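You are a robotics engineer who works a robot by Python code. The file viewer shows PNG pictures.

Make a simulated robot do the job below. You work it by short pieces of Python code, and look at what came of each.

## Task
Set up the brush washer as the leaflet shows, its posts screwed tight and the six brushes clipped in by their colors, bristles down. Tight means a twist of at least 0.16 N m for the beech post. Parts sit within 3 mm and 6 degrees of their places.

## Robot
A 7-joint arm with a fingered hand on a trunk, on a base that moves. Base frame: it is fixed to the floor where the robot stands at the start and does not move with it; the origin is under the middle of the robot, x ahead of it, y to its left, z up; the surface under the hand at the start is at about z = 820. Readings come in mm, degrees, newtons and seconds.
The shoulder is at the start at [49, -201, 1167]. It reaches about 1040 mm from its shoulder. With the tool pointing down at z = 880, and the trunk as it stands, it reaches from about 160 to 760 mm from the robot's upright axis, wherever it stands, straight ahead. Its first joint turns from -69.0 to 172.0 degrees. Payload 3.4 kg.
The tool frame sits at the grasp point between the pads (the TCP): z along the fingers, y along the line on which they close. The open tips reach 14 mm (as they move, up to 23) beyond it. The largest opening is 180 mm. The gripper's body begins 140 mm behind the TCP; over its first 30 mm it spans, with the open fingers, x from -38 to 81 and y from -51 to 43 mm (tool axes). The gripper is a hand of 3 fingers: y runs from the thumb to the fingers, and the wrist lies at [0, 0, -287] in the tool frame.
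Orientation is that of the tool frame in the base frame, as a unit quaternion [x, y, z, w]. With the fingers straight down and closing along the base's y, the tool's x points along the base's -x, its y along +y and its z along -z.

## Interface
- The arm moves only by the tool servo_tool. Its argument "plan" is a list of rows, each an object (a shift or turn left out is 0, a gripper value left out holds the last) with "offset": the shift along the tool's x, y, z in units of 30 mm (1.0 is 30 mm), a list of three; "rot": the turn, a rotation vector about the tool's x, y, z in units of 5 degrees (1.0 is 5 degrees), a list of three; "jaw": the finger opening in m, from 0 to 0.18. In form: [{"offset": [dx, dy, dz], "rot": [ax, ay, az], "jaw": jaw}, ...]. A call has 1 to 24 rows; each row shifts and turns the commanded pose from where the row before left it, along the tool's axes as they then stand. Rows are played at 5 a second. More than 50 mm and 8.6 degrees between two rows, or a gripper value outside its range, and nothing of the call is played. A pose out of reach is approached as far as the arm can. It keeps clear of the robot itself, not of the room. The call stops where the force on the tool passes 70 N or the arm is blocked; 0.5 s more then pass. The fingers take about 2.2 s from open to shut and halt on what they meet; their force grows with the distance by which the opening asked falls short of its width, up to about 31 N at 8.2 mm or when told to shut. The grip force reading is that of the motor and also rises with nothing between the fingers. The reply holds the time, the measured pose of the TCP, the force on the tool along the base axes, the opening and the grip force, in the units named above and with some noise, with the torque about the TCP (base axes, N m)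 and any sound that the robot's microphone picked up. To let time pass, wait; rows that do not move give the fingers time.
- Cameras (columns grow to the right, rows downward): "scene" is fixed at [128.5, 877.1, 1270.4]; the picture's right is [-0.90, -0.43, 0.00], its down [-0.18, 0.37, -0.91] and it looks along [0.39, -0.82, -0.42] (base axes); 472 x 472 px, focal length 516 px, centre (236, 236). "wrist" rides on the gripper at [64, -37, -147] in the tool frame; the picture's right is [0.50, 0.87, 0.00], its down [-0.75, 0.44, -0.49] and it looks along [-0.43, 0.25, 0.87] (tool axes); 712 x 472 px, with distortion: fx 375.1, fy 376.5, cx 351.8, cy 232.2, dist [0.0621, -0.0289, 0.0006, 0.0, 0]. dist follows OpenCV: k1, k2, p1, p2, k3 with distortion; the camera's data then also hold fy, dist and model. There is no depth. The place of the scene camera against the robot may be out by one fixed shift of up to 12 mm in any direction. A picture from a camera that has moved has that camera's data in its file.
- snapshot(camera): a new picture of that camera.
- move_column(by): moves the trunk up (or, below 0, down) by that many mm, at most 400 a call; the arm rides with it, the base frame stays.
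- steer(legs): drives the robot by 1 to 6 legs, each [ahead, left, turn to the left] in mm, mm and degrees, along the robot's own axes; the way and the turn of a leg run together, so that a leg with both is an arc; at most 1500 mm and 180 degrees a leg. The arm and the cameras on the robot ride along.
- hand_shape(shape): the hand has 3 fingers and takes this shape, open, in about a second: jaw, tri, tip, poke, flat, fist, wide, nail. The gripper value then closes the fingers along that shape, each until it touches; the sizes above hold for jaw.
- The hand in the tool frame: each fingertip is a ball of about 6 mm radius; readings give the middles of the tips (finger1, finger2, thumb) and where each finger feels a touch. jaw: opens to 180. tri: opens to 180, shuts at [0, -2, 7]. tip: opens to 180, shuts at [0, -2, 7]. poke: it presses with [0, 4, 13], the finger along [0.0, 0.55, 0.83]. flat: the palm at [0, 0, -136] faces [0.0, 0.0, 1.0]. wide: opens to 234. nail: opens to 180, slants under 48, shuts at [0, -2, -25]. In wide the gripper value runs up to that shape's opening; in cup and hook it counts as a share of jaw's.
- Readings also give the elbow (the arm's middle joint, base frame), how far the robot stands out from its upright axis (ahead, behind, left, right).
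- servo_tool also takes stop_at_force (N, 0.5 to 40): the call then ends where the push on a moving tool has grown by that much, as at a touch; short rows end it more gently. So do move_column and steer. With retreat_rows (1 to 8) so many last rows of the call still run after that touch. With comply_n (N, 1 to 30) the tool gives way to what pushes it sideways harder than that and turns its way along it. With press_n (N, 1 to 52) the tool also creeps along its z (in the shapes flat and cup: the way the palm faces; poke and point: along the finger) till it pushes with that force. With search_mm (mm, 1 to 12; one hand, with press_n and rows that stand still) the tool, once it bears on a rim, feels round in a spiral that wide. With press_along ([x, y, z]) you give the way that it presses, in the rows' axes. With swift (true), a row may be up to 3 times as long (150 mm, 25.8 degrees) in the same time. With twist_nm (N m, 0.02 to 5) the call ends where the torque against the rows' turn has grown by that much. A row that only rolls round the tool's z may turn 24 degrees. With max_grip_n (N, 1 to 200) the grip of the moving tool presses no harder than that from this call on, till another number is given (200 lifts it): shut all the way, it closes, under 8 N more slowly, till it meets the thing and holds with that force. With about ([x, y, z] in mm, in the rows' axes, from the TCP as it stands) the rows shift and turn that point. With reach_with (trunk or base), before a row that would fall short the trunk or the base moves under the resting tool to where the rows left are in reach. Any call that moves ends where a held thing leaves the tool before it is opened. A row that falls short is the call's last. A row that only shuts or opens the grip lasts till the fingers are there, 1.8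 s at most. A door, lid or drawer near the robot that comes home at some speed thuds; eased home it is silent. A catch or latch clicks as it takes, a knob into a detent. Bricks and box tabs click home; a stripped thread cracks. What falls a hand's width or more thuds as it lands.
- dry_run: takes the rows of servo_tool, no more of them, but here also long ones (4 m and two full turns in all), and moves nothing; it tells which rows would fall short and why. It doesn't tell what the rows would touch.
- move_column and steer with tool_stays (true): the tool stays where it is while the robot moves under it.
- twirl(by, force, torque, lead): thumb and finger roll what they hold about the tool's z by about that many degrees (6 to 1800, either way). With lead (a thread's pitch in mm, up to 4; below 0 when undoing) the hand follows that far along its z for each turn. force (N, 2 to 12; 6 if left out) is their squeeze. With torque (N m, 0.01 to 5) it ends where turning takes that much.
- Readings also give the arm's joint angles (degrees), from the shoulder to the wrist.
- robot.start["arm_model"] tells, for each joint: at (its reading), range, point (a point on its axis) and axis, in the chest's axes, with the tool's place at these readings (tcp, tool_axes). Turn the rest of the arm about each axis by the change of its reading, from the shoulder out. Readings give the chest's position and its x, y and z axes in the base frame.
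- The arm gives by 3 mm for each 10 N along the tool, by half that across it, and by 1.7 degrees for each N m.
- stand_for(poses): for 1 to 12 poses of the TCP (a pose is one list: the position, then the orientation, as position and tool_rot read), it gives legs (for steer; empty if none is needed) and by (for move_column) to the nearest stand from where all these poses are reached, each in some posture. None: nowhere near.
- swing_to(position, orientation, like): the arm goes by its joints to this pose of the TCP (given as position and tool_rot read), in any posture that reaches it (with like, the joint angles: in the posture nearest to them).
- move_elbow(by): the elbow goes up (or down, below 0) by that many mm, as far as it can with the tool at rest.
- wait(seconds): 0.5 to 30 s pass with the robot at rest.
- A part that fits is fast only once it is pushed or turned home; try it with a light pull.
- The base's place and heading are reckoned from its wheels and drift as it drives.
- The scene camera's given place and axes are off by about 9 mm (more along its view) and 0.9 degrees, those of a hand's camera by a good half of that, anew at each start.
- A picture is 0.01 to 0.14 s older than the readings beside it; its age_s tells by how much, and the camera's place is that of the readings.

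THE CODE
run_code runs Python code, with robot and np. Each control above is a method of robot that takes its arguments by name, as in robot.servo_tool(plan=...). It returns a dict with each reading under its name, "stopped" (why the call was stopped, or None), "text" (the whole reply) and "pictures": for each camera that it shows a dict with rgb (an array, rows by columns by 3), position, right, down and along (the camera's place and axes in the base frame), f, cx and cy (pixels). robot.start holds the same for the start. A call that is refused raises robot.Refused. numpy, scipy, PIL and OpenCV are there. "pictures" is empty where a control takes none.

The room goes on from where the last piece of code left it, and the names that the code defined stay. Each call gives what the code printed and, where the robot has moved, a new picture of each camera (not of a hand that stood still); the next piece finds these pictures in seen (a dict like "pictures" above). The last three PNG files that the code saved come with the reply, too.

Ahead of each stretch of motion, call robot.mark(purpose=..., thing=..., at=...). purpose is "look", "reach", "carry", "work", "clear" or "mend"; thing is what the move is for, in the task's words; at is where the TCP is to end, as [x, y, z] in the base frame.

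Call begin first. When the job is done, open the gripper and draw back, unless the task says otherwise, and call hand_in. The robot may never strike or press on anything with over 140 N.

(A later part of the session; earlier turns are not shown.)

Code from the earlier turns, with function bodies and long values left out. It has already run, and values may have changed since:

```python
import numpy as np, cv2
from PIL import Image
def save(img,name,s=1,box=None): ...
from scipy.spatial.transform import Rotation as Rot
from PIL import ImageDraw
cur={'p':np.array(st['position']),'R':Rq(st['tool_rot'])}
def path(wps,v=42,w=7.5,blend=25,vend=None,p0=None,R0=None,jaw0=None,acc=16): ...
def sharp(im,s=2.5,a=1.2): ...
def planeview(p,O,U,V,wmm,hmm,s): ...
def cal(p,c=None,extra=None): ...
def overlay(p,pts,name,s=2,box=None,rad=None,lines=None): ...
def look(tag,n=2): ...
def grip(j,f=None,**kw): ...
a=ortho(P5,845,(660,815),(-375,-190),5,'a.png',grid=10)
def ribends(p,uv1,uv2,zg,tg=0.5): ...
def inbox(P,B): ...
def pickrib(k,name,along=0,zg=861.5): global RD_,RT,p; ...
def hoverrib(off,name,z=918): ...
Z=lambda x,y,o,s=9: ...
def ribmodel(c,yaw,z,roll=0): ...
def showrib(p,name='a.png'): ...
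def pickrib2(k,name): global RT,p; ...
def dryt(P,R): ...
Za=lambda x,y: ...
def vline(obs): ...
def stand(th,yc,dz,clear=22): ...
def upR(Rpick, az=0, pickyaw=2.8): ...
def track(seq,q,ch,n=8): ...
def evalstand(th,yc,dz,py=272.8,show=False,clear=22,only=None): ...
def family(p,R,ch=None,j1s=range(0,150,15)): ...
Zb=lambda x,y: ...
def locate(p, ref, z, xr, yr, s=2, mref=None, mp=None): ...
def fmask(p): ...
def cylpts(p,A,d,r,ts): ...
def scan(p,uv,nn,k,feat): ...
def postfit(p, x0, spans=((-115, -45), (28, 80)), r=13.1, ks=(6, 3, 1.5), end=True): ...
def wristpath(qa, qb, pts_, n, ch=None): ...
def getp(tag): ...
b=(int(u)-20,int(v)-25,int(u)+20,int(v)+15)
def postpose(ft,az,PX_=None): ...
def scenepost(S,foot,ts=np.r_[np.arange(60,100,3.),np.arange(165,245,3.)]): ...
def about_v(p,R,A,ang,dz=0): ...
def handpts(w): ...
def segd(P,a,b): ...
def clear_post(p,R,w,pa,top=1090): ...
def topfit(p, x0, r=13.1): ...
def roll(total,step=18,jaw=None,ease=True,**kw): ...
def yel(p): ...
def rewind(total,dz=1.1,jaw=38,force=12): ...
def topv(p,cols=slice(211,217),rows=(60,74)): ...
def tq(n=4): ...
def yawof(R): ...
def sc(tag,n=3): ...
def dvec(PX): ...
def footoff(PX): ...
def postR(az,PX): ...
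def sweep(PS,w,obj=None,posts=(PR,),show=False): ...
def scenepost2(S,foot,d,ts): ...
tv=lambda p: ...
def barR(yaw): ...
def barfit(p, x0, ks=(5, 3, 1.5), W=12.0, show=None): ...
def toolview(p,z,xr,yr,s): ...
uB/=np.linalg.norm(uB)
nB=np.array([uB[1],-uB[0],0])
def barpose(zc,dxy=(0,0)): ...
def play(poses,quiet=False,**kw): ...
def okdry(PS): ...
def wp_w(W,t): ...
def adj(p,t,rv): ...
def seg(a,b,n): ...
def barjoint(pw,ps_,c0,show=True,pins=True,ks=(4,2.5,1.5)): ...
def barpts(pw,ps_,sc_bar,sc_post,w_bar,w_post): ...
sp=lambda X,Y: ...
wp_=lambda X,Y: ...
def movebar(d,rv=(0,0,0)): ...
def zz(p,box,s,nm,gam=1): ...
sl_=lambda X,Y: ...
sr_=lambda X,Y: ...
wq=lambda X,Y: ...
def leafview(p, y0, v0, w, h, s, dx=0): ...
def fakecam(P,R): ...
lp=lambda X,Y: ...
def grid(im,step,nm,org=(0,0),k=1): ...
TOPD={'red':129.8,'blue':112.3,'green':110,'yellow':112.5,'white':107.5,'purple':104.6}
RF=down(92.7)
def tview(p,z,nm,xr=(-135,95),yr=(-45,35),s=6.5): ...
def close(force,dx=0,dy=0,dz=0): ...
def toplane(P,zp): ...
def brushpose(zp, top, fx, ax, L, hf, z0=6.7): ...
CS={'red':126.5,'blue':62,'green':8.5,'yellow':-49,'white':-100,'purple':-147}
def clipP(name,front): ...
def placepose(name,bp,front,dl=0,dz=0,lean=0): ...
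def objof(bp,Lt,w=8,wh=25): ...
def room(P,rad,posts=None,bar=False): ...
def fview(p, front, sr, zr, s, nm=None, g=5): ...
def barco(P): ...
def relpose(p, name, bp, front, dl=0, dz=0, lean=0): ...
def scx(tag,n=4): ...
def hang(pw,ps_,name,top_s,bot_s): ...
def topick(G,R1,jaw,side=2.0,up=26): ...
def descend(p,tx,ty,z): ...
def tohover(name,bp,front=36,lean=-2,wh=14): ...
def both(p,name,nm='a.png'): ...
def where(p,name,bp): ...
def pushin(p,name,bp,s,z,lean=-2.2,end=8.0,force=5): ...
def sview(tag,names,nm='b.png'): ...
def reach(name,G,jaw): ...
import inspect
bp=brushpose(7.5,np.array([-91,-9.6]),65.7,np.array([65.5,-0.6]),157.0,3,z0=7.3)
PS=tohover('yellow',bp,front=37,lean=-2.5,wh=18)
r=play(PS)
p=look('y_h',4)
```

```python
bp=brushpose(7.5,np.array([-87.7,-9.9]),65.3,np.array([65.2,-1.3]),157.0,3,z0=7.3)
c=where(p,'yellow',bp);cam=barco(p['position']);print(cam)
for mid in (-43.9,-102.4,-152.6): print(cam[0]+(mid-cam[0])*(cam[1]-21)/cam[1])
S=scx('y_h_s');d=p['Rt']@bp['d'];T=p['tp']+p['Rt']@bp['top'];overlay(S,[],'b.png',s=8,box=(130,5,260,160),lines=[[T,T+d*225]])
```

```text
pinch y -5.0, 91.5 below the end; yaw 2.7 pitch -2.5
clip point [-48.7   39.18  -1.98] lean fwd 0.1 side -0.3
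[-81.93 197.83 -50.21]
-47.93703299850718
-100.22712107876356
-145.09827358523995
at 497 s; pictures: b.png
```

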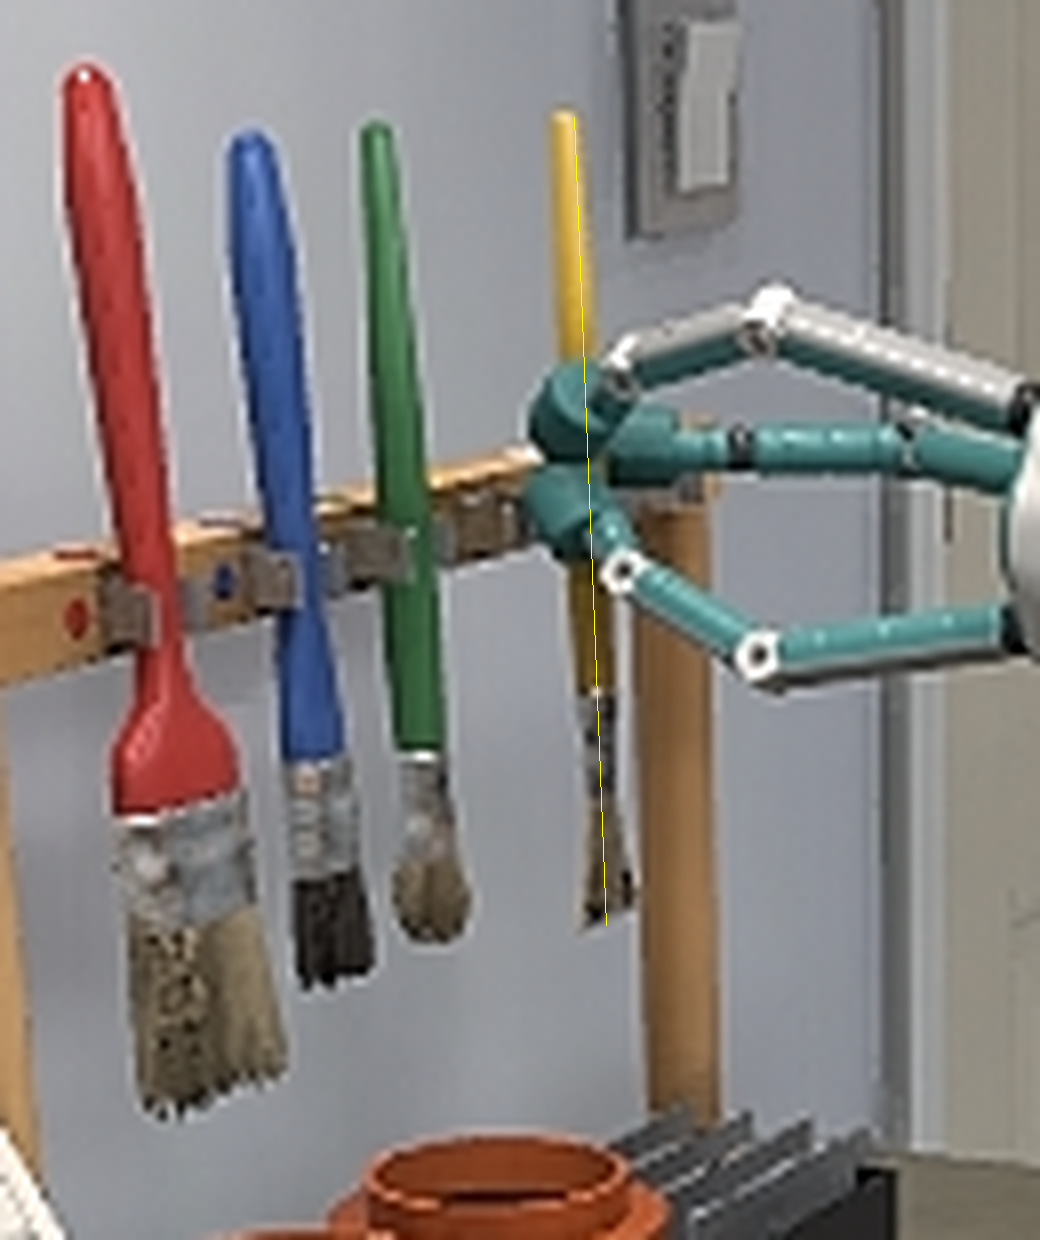

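```python
r=pushin(p,'yellow',bp,-48.2,0.8,lean=-3.0,end=8.2);print(r['text'])
p=look('y_in',4);both(p,'yellow');where(p,'yellow',bp)
```

```text
t 499.7 stop stopped in row 11: the force on the tool changed by as much as was asked; the commanded pose now lies on the row's line, as far along as the tool got p [744.8, -205.0, 1120.2] F [-0.1, 0.2, -0.2] T [0.01, 0.03, 0.02] open 11.7 gf 16.8 q [55.9, 80.9, -72.0, 108.7, -44.2, -38.8, 32.3]
   touch : [None, None, [-0.5, -11.2, 6.1]]
   joints allow a turn about the tool's z of : [320.0, -210.0]
   heard : snap
   stopped in row 11 : the force on the tool changed by as much as was asked; the commanded pose now lies on the row's line, as far along as the tool got
STOPPED stopped in row 11: the force on the tool changed by as much as was asked; the commanded pose now lies on the row's line, as far along as the tool got
[[1.7, 5.0, 7.5], [-5.3, 4.3, 4.7], [-0.2, -12.5, 5.8]]
time_s: 499.7
position: [744.8, -205.0, 1120.2]
tool_rot: [-0.01, 0.672, -0.025, 0.74]
force: [-0.1, 0.2, -0.2]
wrist_torque: [0.01, 0.03, 0.02]
opening: 11.7
gripper_force: 16.8
shape: jaw
fingertips: [[1.7, 5.0, 7.5], [-5.3, 4.3, 4.7], [-0.2, -12.5, 5.8]]
touch: [-, -, [-0.5, -11.2, 6.1]]
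joint angles: [55.9, 80.9, -72.0, 108.7, -44.2, -38.8, 32.3]
elbow: [154.0, -381.3, 1148.4]
joints allow a turn about the tool's z of: [320.0, -210.0]
trunk travel left (down, up): [-306.0, 237.0]
robot x, y, heading: [8.6, 191.7, 2.5]
stands out: [731.0, 275.0, 266.0, 655.0]
chest position: [33.8, 184.4, 1199.3]
chest axes: [[0.9967, 0.0425, -0.0693], [-0.0422, 0.9991, 0.0059], [0.0695, -0.0029, 0.9976]]
heard: snap
stopped in row 11: the force on the tool changed by as much as was asked; the commanded pose now lies on the row's line, as far along as the tool got
clip point [-46.85  12.     1.14] lean fwd 3.0 side -0.1
at 500 s; pictures: scene, wrist, a.png
```

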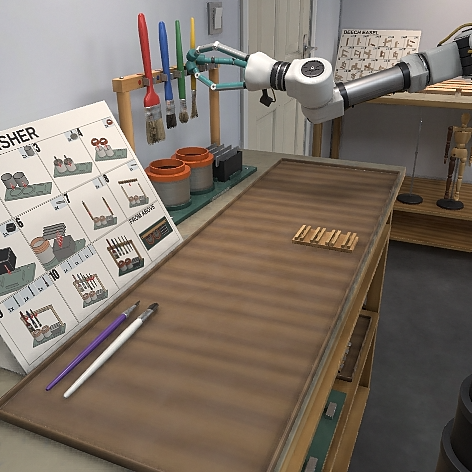

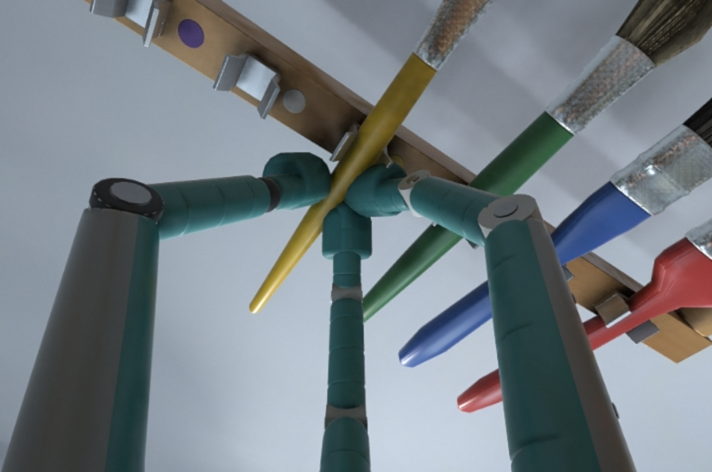

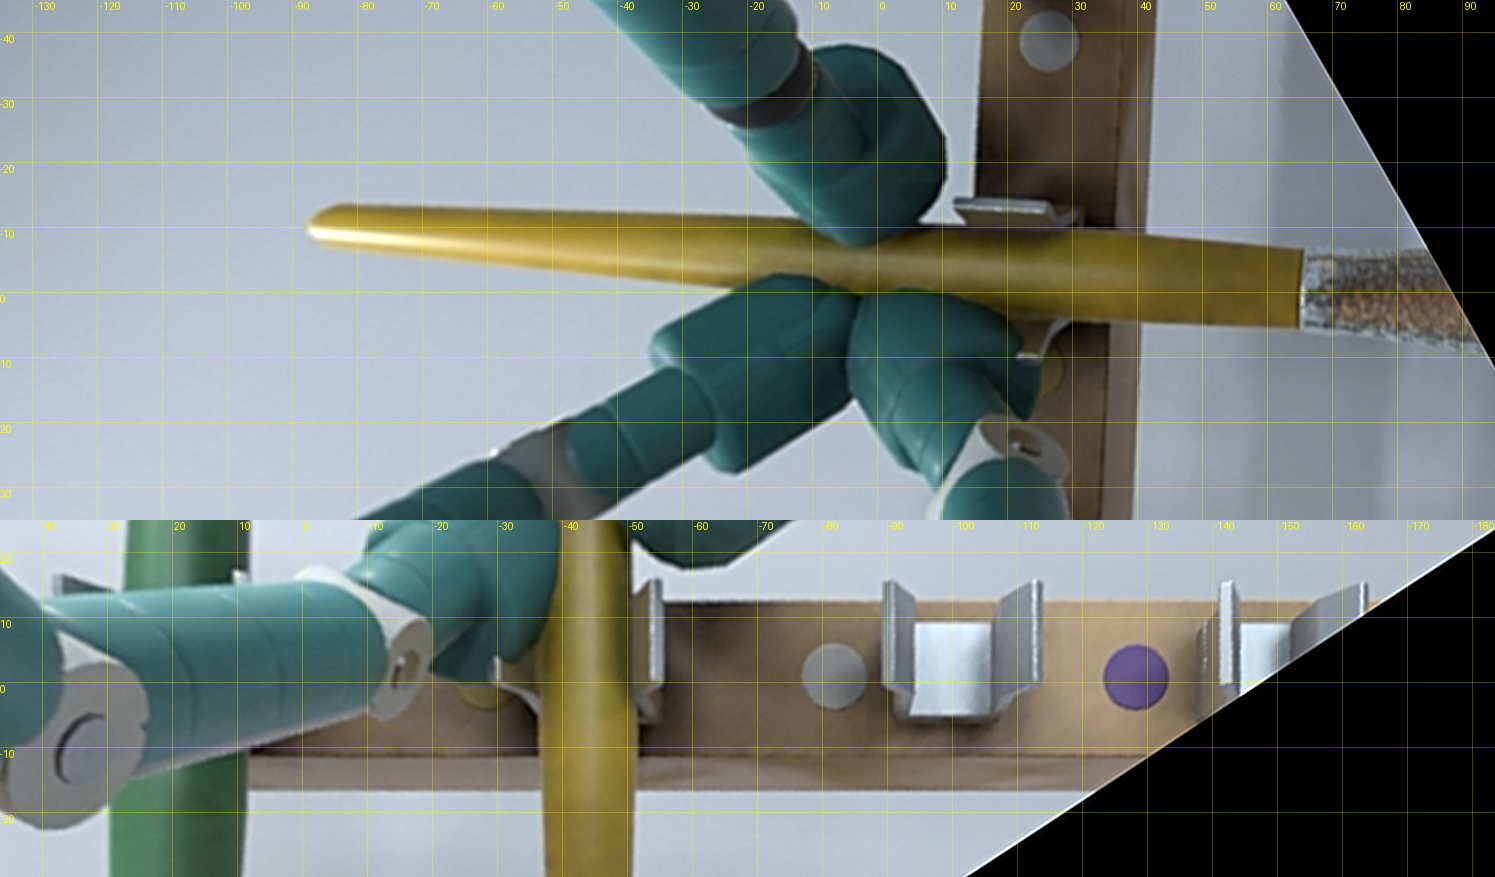

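```python
def seat(p,name,bp,adv,dlean,force=4):
    C=cur['p']+p['Rt']@(bp['top']+bp['d']*TOPD[name]);P0=cur['p'].copy();R0=cur['R'].copy();ps=[]
    for f in (.27,.52,.73,.9,1):
        M=Rot.from_rotvec(uB*dlean*f,degrees=True).as_matrix();ps.append((C+M@(P0-C)+nB*adv*f,M@R0))
    robot.mark(purpose='work',thing=name+' brush',at=list(map(float,ps[-1][0])))
    r=play(ps,stop_at_force=force);print(r['fingertips'],r['force']);return r
r=seat(p,'yellow',bp,4.0,1.2)
p=look('y_in2',4);both(p,'yellow');where(p,'yellow',bp);S=sview('y_in2_s',['red','blue','green','yellow'])
```

```text
t 501.4 stop stopped in row 5: the force on the tool changed by as much as was asked; the commanded pose now lies on the row's line, as far along as the tool got p [745.5, -205.8, 1120.2] F [-1.7, -0.5, -0.5] T [-0.03, -0.02, 0.0] open 11.7 gf 17.6 q [56.1, 80.9, -71.9, 109.1, -42.4, -38.5, 31.0]
   touch : [None, None, [1.0, -10.5, 5.5]]
   joints allow a turn about the tool's z of : [320.0, -210.0]
   stopped in row 5 : the force on the tool changed by as much as was asked; the commanded pose now lies on the row's line, as far along as the tool got
STOPPED stopped in row 5: the force on the tool changed by as much as was asked; the commanded pose now lies on the row's line, as far along as the tool got
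[[1.7, 5.0, 7.5], [-5.3, 4.3, 4.7], [-0.2, -12.5, 5.8]] [-1.7, -0.5, -0.5]
clip point [-47.33  11.43   0.48] lean fwd 2.2 side 0.3
at 501 s; pictures: scene, wrist, a.png, b.png
```

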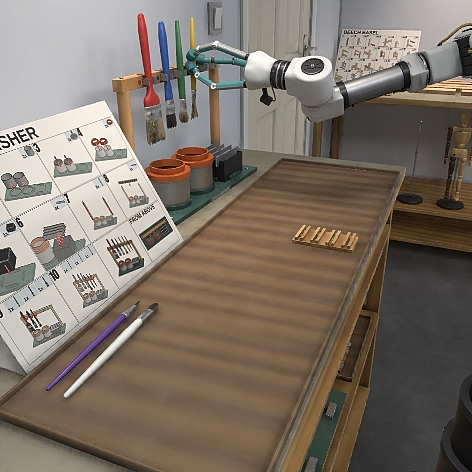

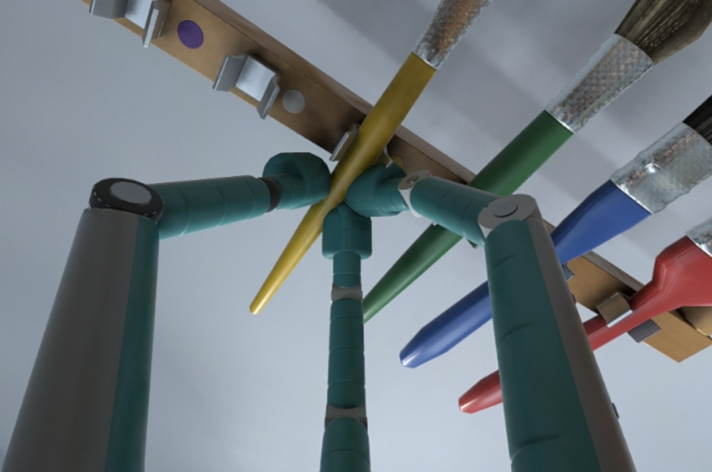

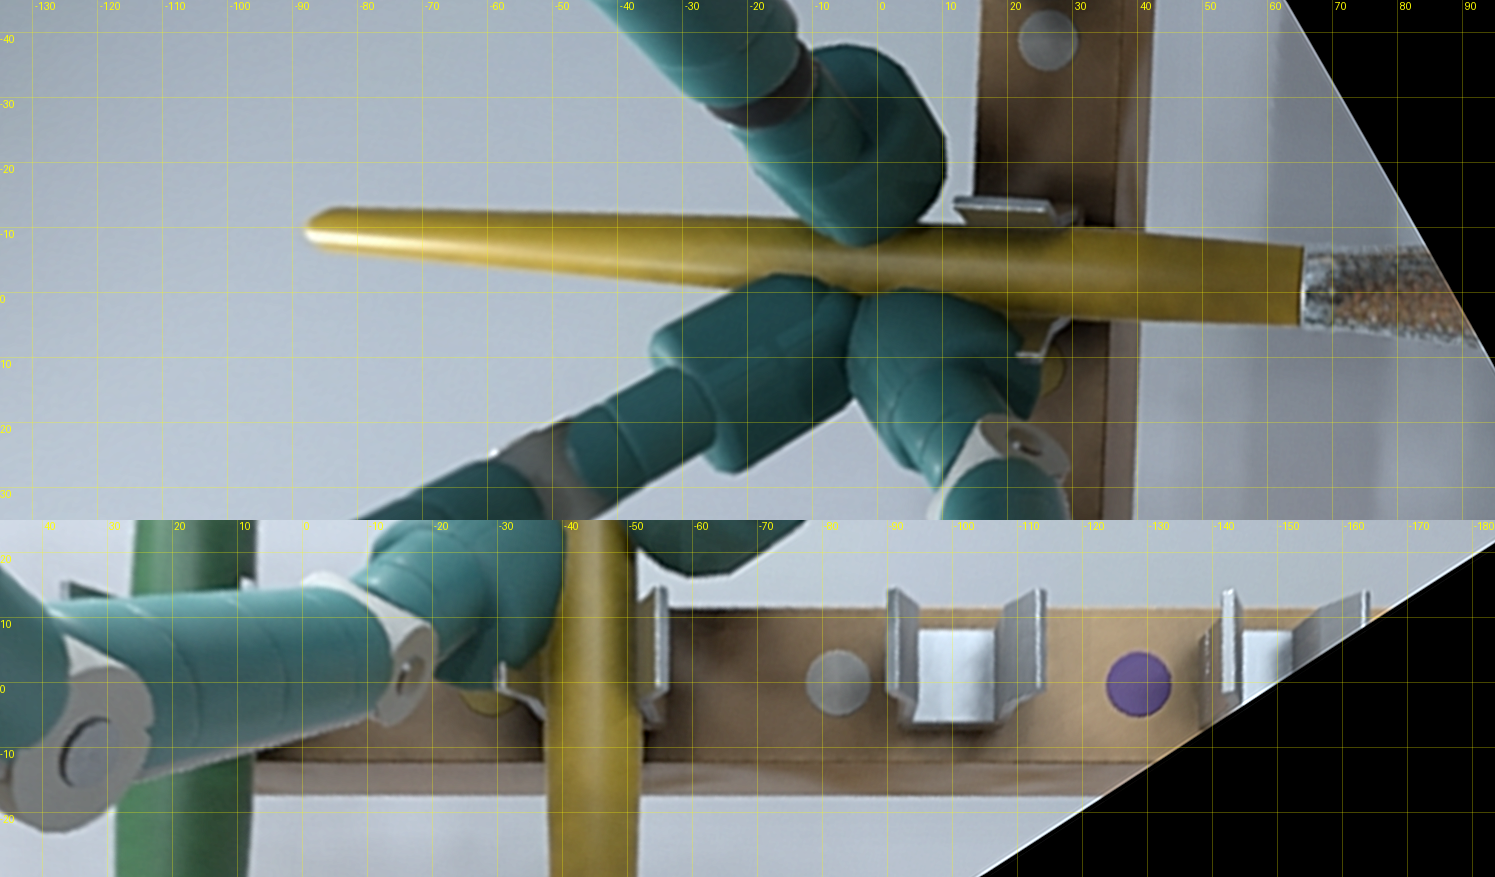

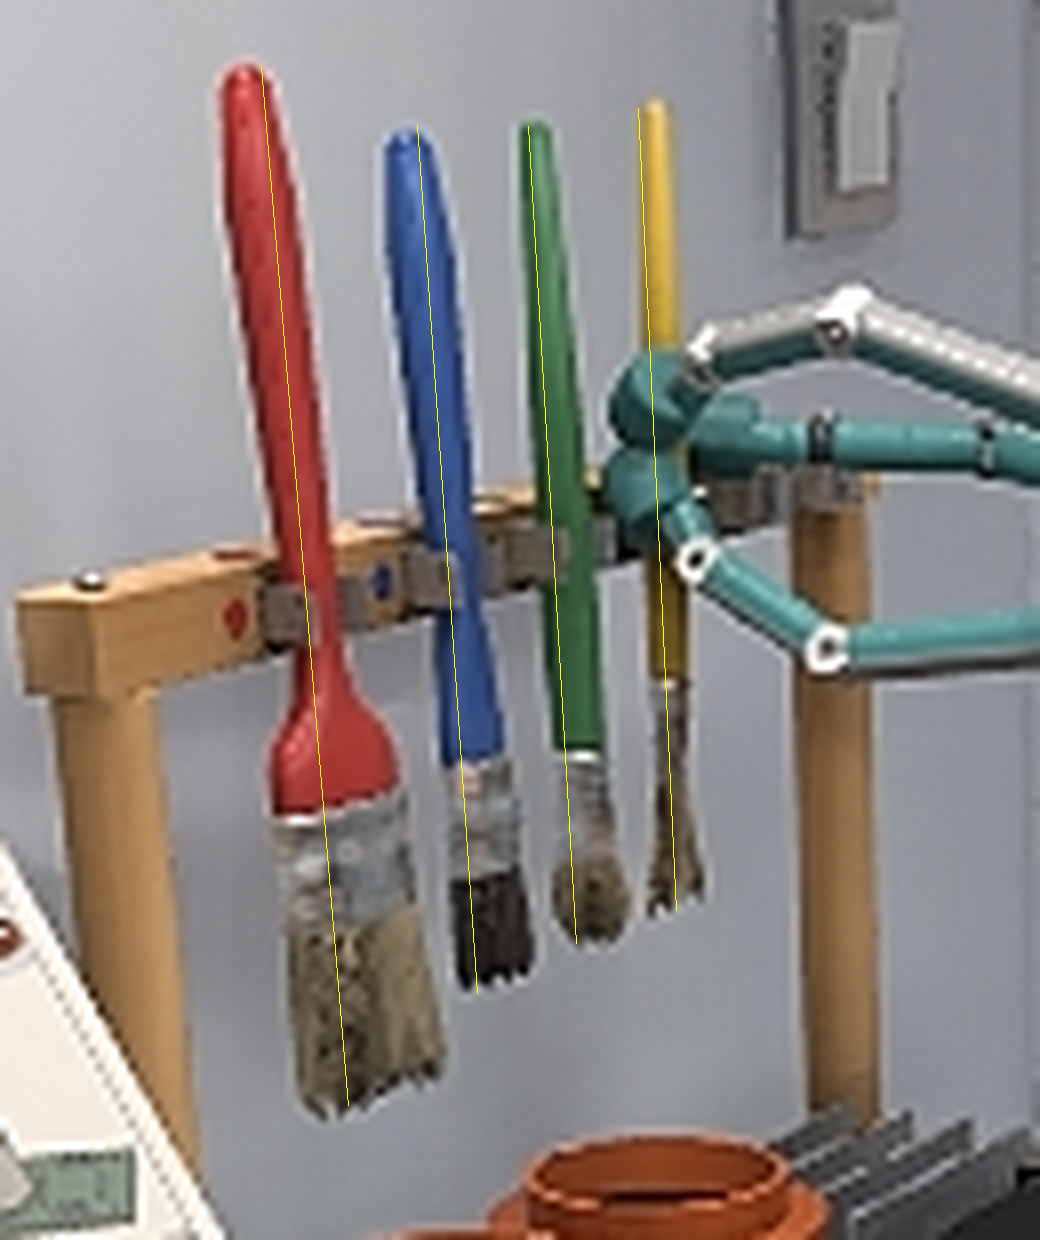

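```python
robot.mark(purpose='clear',thing='yellow brush',at=list(map(float,cur['p'])))
r=grip(32);print(r['text'][-200:])
p=look('y_rel',4);both(p,'yellow');S=sview('y_rel_s',['red','blue','green','yellow']);HUNG=['red','blue','green','yellow']
```

```text
t 502.8 stop None p [746.0, -205.2, 1120.2] F [0.6, 0.2, 0.5] T [-0.02, -0.01, -0.01] open 31.7 gf 0.1 q [56.2, 80.8, -71.9, 109.1, -42.5, -38.5, 31.0]
   mean force : [-1.02, -0.24, -0.35]
   joints allow a turn about the tool's z of : [320.0, -210.0]
  err [0.5 0.6 0. ] [0. 0. 0.] rows 1
  tips [[18.6, 12.2, 6.9], [-18.4, 10.7, 6.6], [0.3, -22.5, 6.9]]
, heading: [8.7, 191.7, 2.5]
stands out: [735.0, 275.0, 266.0, 655.0]
chest position: [34.0, 184.4, 1199.4]
chest axes: [[0.9967, 0.0424, -0.0693], [-0.0421, 0.9991, 0.0059], [0.0695, -0.003, 0.9976]]
at 503 s; pictures: scene, wrist, a.png, b.png
```

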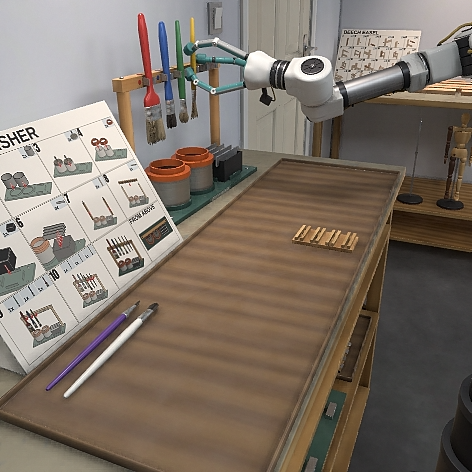

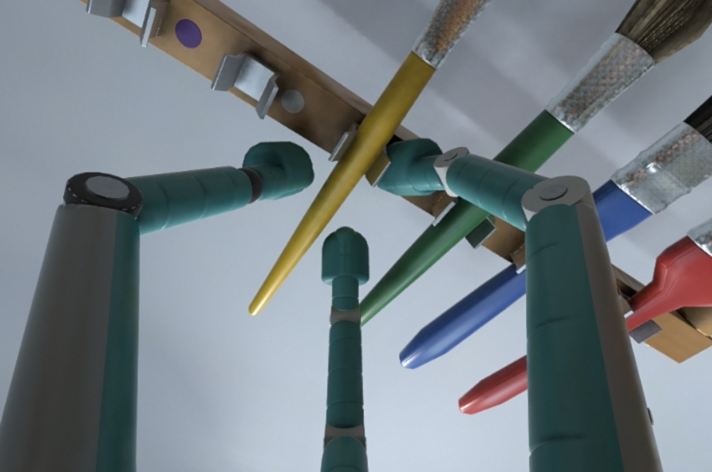

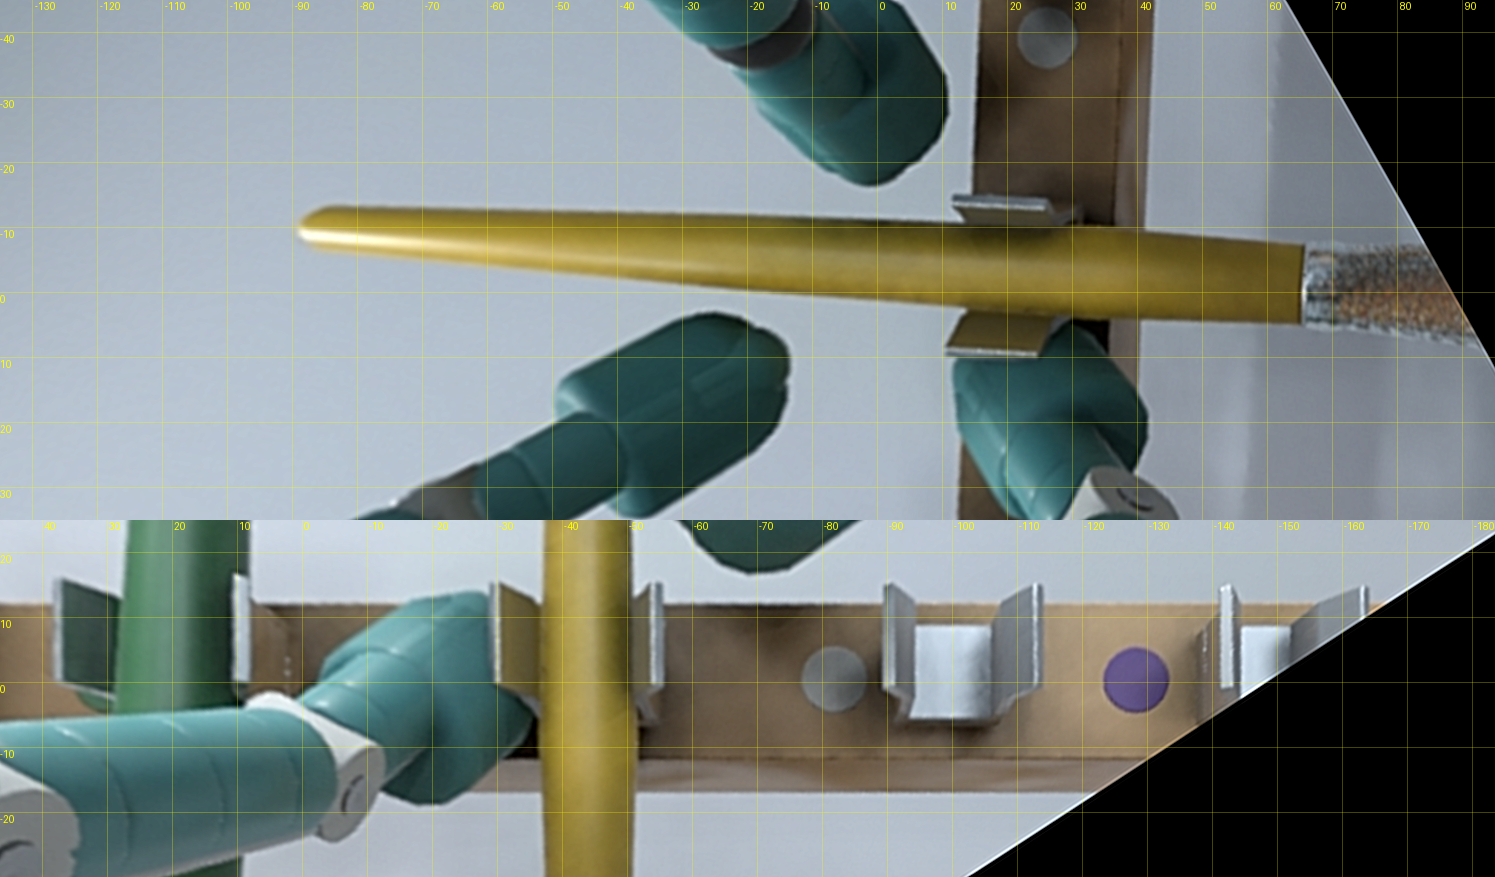

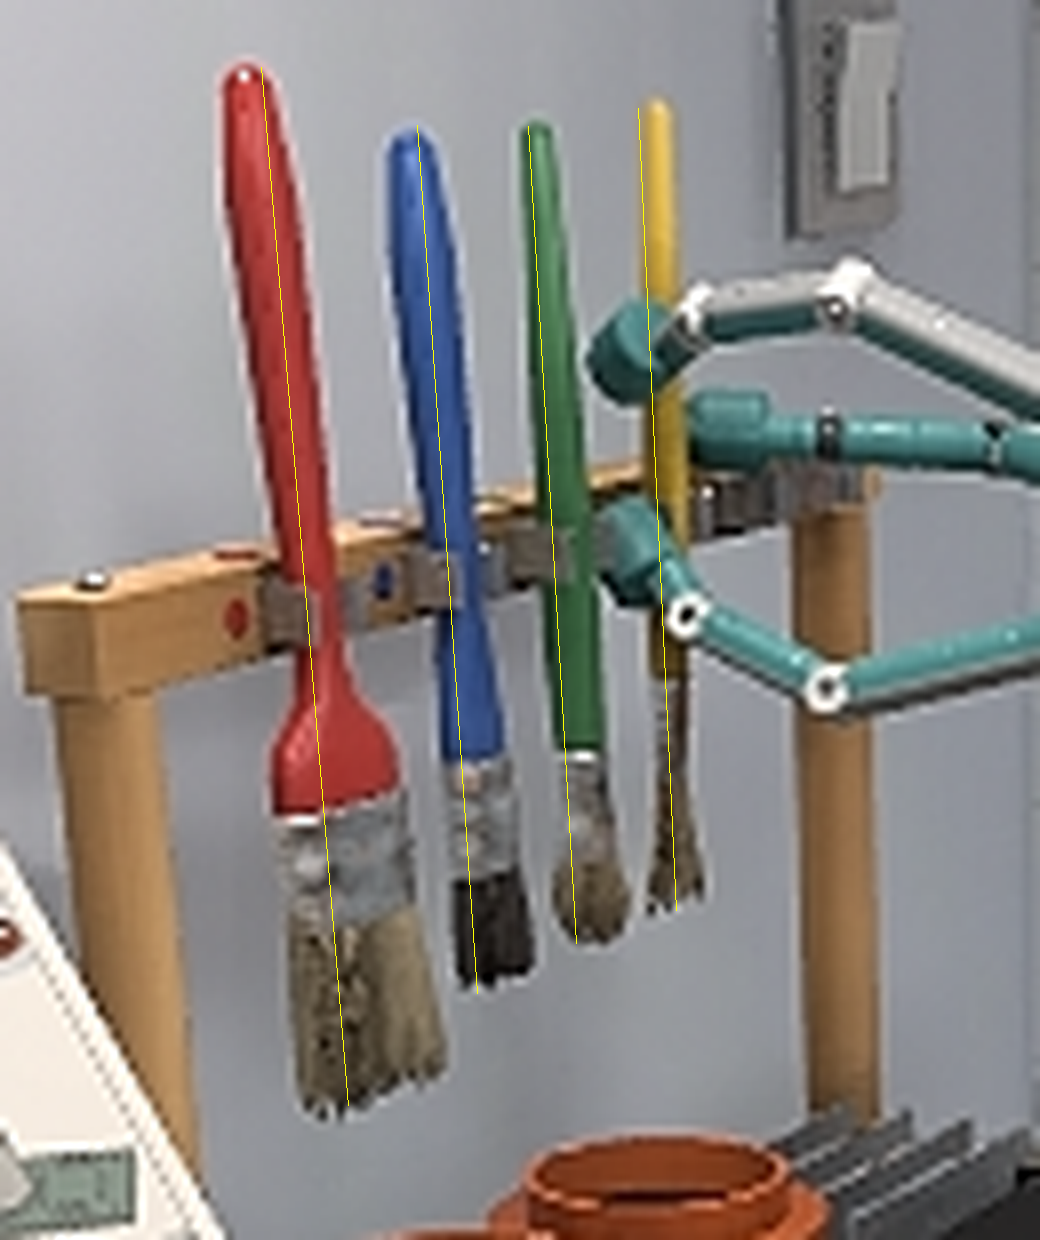

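```python
def reach(name,G,jaw,side=3.0):
    wps=topick(G,RF,jaw,side=side);wps[0]=wps[0][:2]+(cur['jaw'],);wps[1]=wps[1][:2]+(cur['jaw'],)
    wps=[(cur['p']-nB*2+uB*side*.8,cur['R'],cur['jaw'])]+wps
    PS=path(wps,v=46,w=7.8,blend=14,acc=12,vend=6);k=[i for i,x in enumerate(PS) if abs(x[2]-cur['jaw'])>1e-3]
    PS=[(P,R,(jaw if k and i==k[0]+1 else None)) for i,(P,R,j) in enumerate(PS)]
    PS=[(cur['p']-nB*2.5+uB*side*.8,cur['R'],None)]+PS
    print(len(PS),[barco(x[0]).round().tolist() for x in PS[:4]]);sweep(PS[3:],40);assert okdry(PS)
    robot.mark(purpose='reach',thing=name+' brush',at=list(map(float,G)));return play(PS)
print(barco(cur['p']))
r=reach('white',np.array([517,445,840.5]),27)
p=look('w_hov',4);tview(p,p['tp'][2]-831,'a.png');print(p['tp'],yawof(p['Rt']),r['fingertips'])
```

```text
[-41.9   19.25  20.8 ]
23 [[-39.0, 22.0, 21.0], [-39.0, 30.0, 21.0], [-38.0, 52.0, 22.0], [-12.0, 64.0, 23.0]]
{'leaf': 52, 'wall': 160, 'jars': 132, 'post': 68, 'z': 854, 'bar': 27, 'hung': 29}
t 508.6 stop None p [519.2, 442.5, 865.0] F [0.2, -1.2, 0.1] T [0.03, 0.0, -0.01] open 26.8 gf 0.0 q [90.0, -7.2, -92.8, 83.0, 86.4, -87.7, -89.9]
   joints allow a turn about the tool's z of : [260.0, -80.0]
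  err [ 2.2 -2.5 -1.5] [-0.33  0.15 -0.11] rows 23
[518.78 442.68 865.14] 92.56595979074666 [[17.6, 10.4, 6.8], [-17.1, 9.7, 7.2], [-0.3, -20.1, 6.9]]
at 509 s; pictures: scene, wrist, a.png
```

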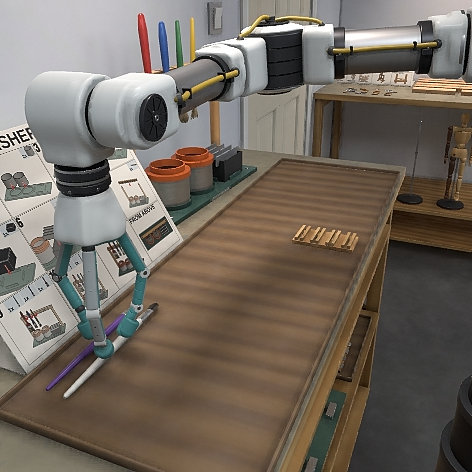

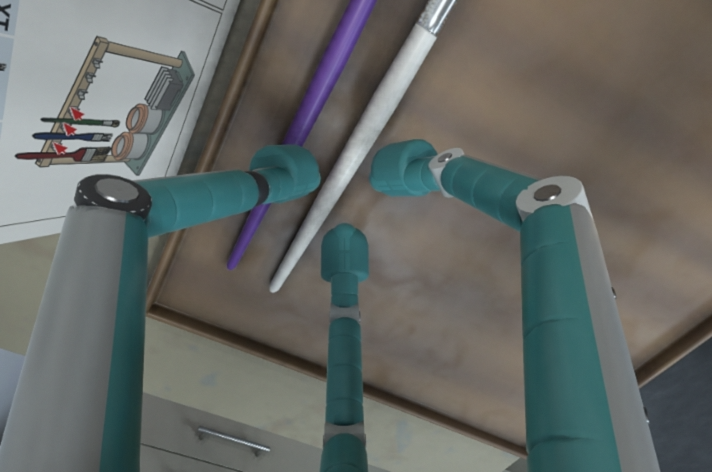

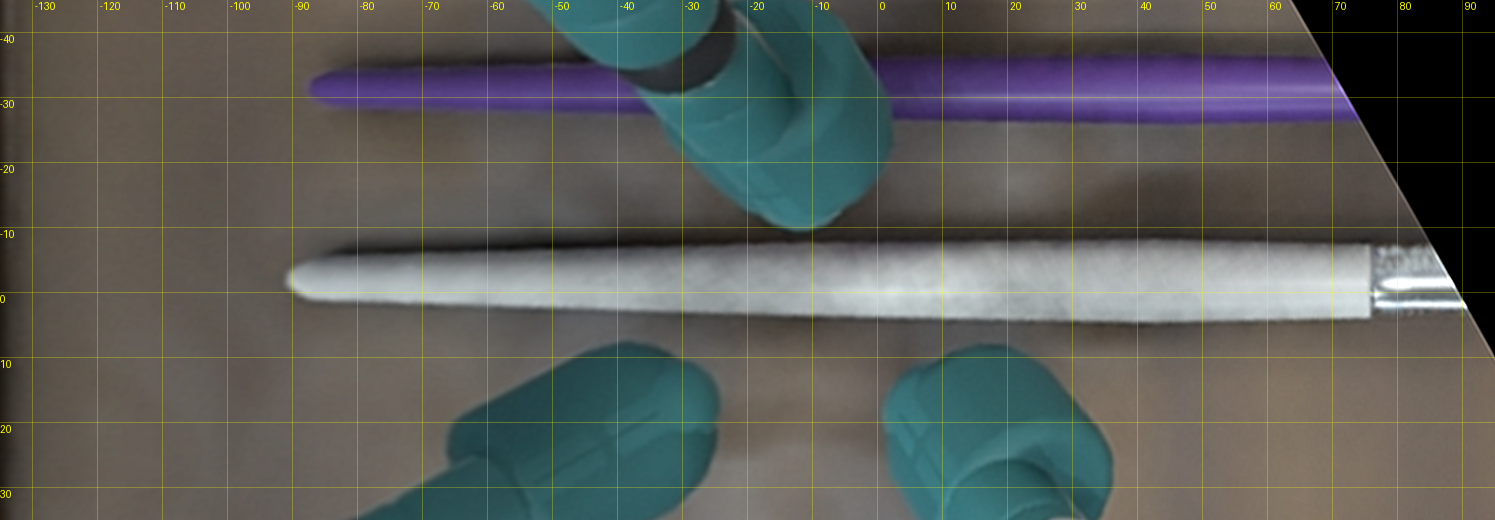

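```python
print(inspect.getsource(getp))
pw=p
try:
    py=getp('y_gr')
except Exception as e:
    print(e)
print(py['tp'])
a=tview(py,py['tp'][2]-831,None,xr=(-345,-100),yr=(-45,30),s=6)
b=tview(pw,pw['tp'][2]-831,None,xr=(-110,135),yr=(-45,30),s=6)
save(np.vstack([a,b]),'a.png')
for q in (py,pw): print(q['tp'],q['Rt'])
```

```text
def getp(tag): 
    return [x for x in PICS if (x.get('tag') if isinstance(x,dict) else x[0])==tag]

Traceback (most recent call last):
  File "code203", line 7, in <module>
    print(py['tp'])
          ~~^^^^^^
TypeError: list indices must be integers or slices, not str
at 509 s; pictures: none, as the robot has not moved
```

```python
L=getp('y_hov'); print(len(L),type(L[0]), (L[0].keys() if isinstance(L[0],dict) else [type(x) for x in L[0]]))
```

```text
1 <class 'dict'> dict_keys(['position', 'right', 'down', 'along', 'f', 'cx', 'cy', 'fy', 'dist', 'model', 'age_s', 'rgb', 'tag', 'cam', 'tp', 'tq', 'raw', 'tp0', 'Rt', 'fused'])
at 509 s; pictures: none, as the robot has not moved
```

```python
py=getp('y_hov')[0];print(py['tp'],np.allclose(py['position'],cal(dict(py))['position']))
py=cal(dict(py))
def lay(q,z,x0=505,y0=545):
    # rows: across the brushes, columns: along them from y0 toward -y
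    u=np.array([np.sin(np.radians(2.7)),-np.cos(np.radians(2.7)),0]);v=np.array([-np.cos(np.radians(2.7)),-np.sin(np.radians(2.7)),0])
    O=np.array([560,y0,z]);s=6;im=np.array(planeview(q,O,u,v,240,60,s))
    I=Image.fromarray(np.clip(sharp(im.astype(float),3,.8),0,255).astype(np.uint8));D=ImageDraw.Draw(I,'RGBA')
    for x in range(0,240,10): D.line([x*s,0,x*s,I.height],fill=(255,255,0,70));D.text((x*s+2,0),str(x),fill=(255,255,0))
    for y in range(0,60,10): D.line([0,y*s,I.width,y*s],fill=(255,255,0,70))
    return np.array(I)
save(np.vstack([lay(py,831),lay(pw,831),lay(cal(dict(getp('y_gr')[0])),831)]),'a.png')
```

```text
[538.06 204.01 865.56] False
at 509 s; pictures: a.png
```

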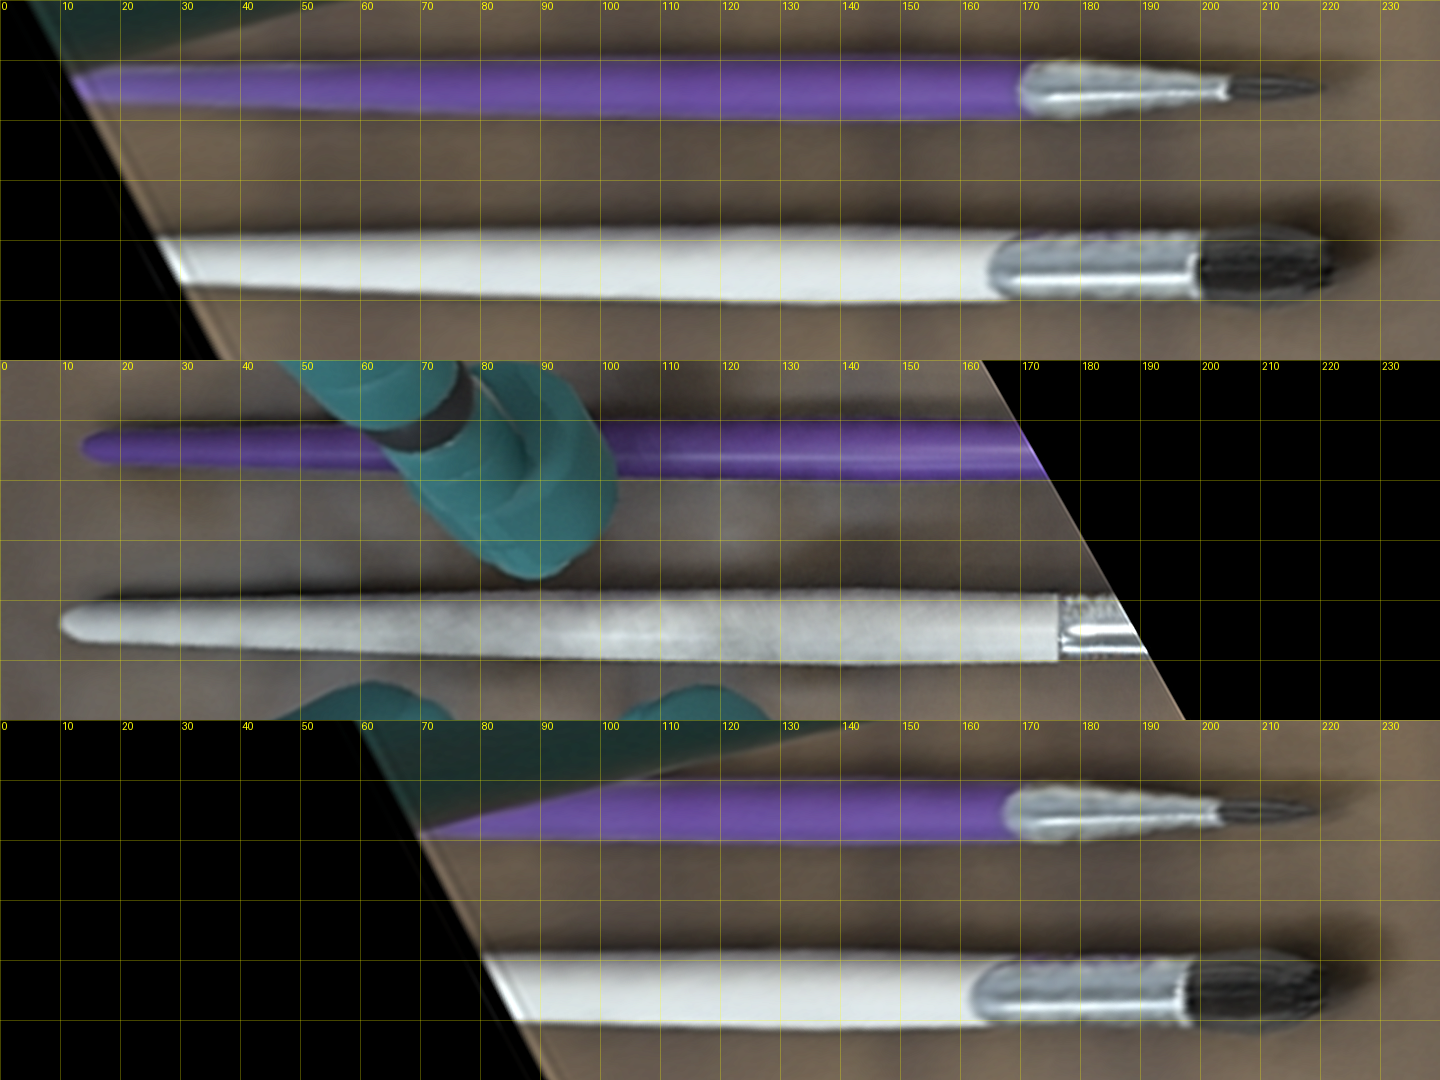

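```python
py=getp('y_hov')[0];yg=getp('y_gr')[0]
save(np.vstack([lay(py,831),lay(pw,831),lay(yg,831)]),'a.png')
```

```text
at 509 s; pictures: a.png
```

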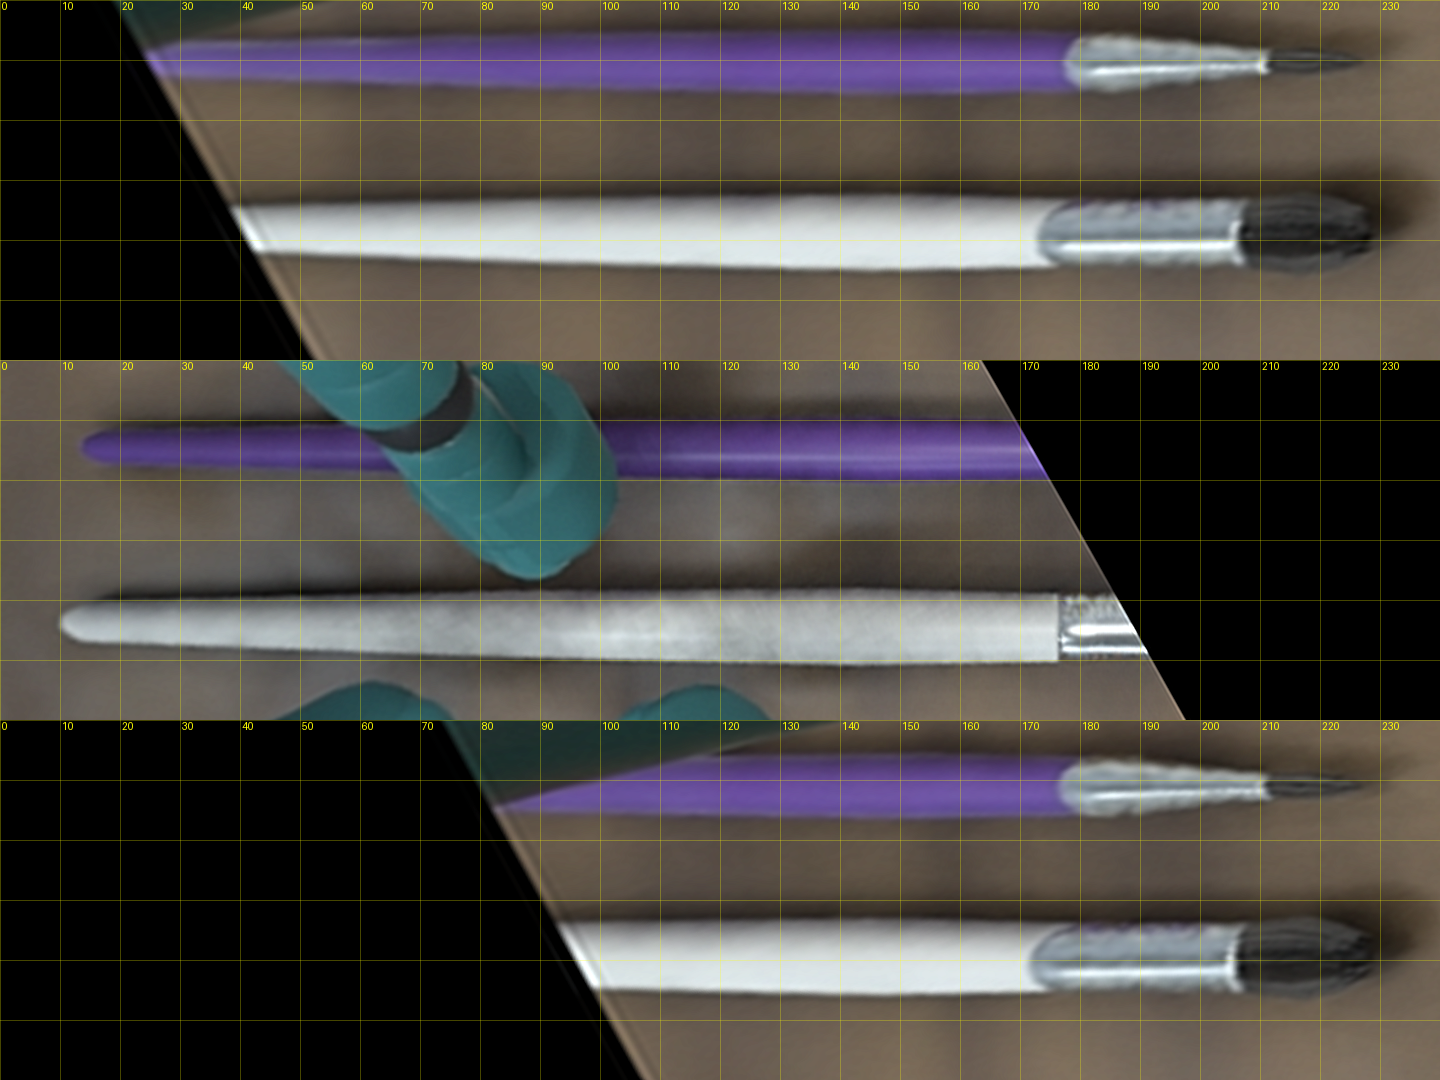

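```python
robot.mark(purpose='reach',thing='white brush',at=[515.,447.,839.8])
r=descend(pw,-4.5,3.8,839.8);print(r['force'],r['stopped'])
p=look('w_dn',4);tview(p,7.5,'a.png');print(p['tp'],r['fingertips'])
```

```text
t 510.8 stop stopped in row 6: the force on the tool changed by as much as was asked; the commanded pose now lies on the row's line, as far along as the tool got p [514.7, 448.0, 840.6] F [0.2, 0.6, 0.7] T [-0.02, 0.03, -0.02] open 26.8 gf 0.1 q [87.9, -8.0, -94.3, 82.1, 84.5, -86.2, -89.6]
   joints allow a turn about the tool's z of : [270.0, -80.0]
   stopped in row 6 : the force on the tool changed by as much as was asked; the commanded pose now lies on the row's line, as far along as the tool got
STOPPED stopped in row 6: the force on the tool changed by as much as was asked; the commanded pose now lies on the row's line, as far along as the tool got
[0.2, 0.6, 0.7] stopped in row 6: the force on the tool changed by as much as was asked; the commanded pose now lies on the row's line, as far along as the tool got
[514.47 447.29 839.88] [[17.6, 10.4, 6.8], [-17.1, 9.7, 7.2], [-0.3, -20.1, 6.9]]
at 511 s; pictures: scene, wrist, a.png
```

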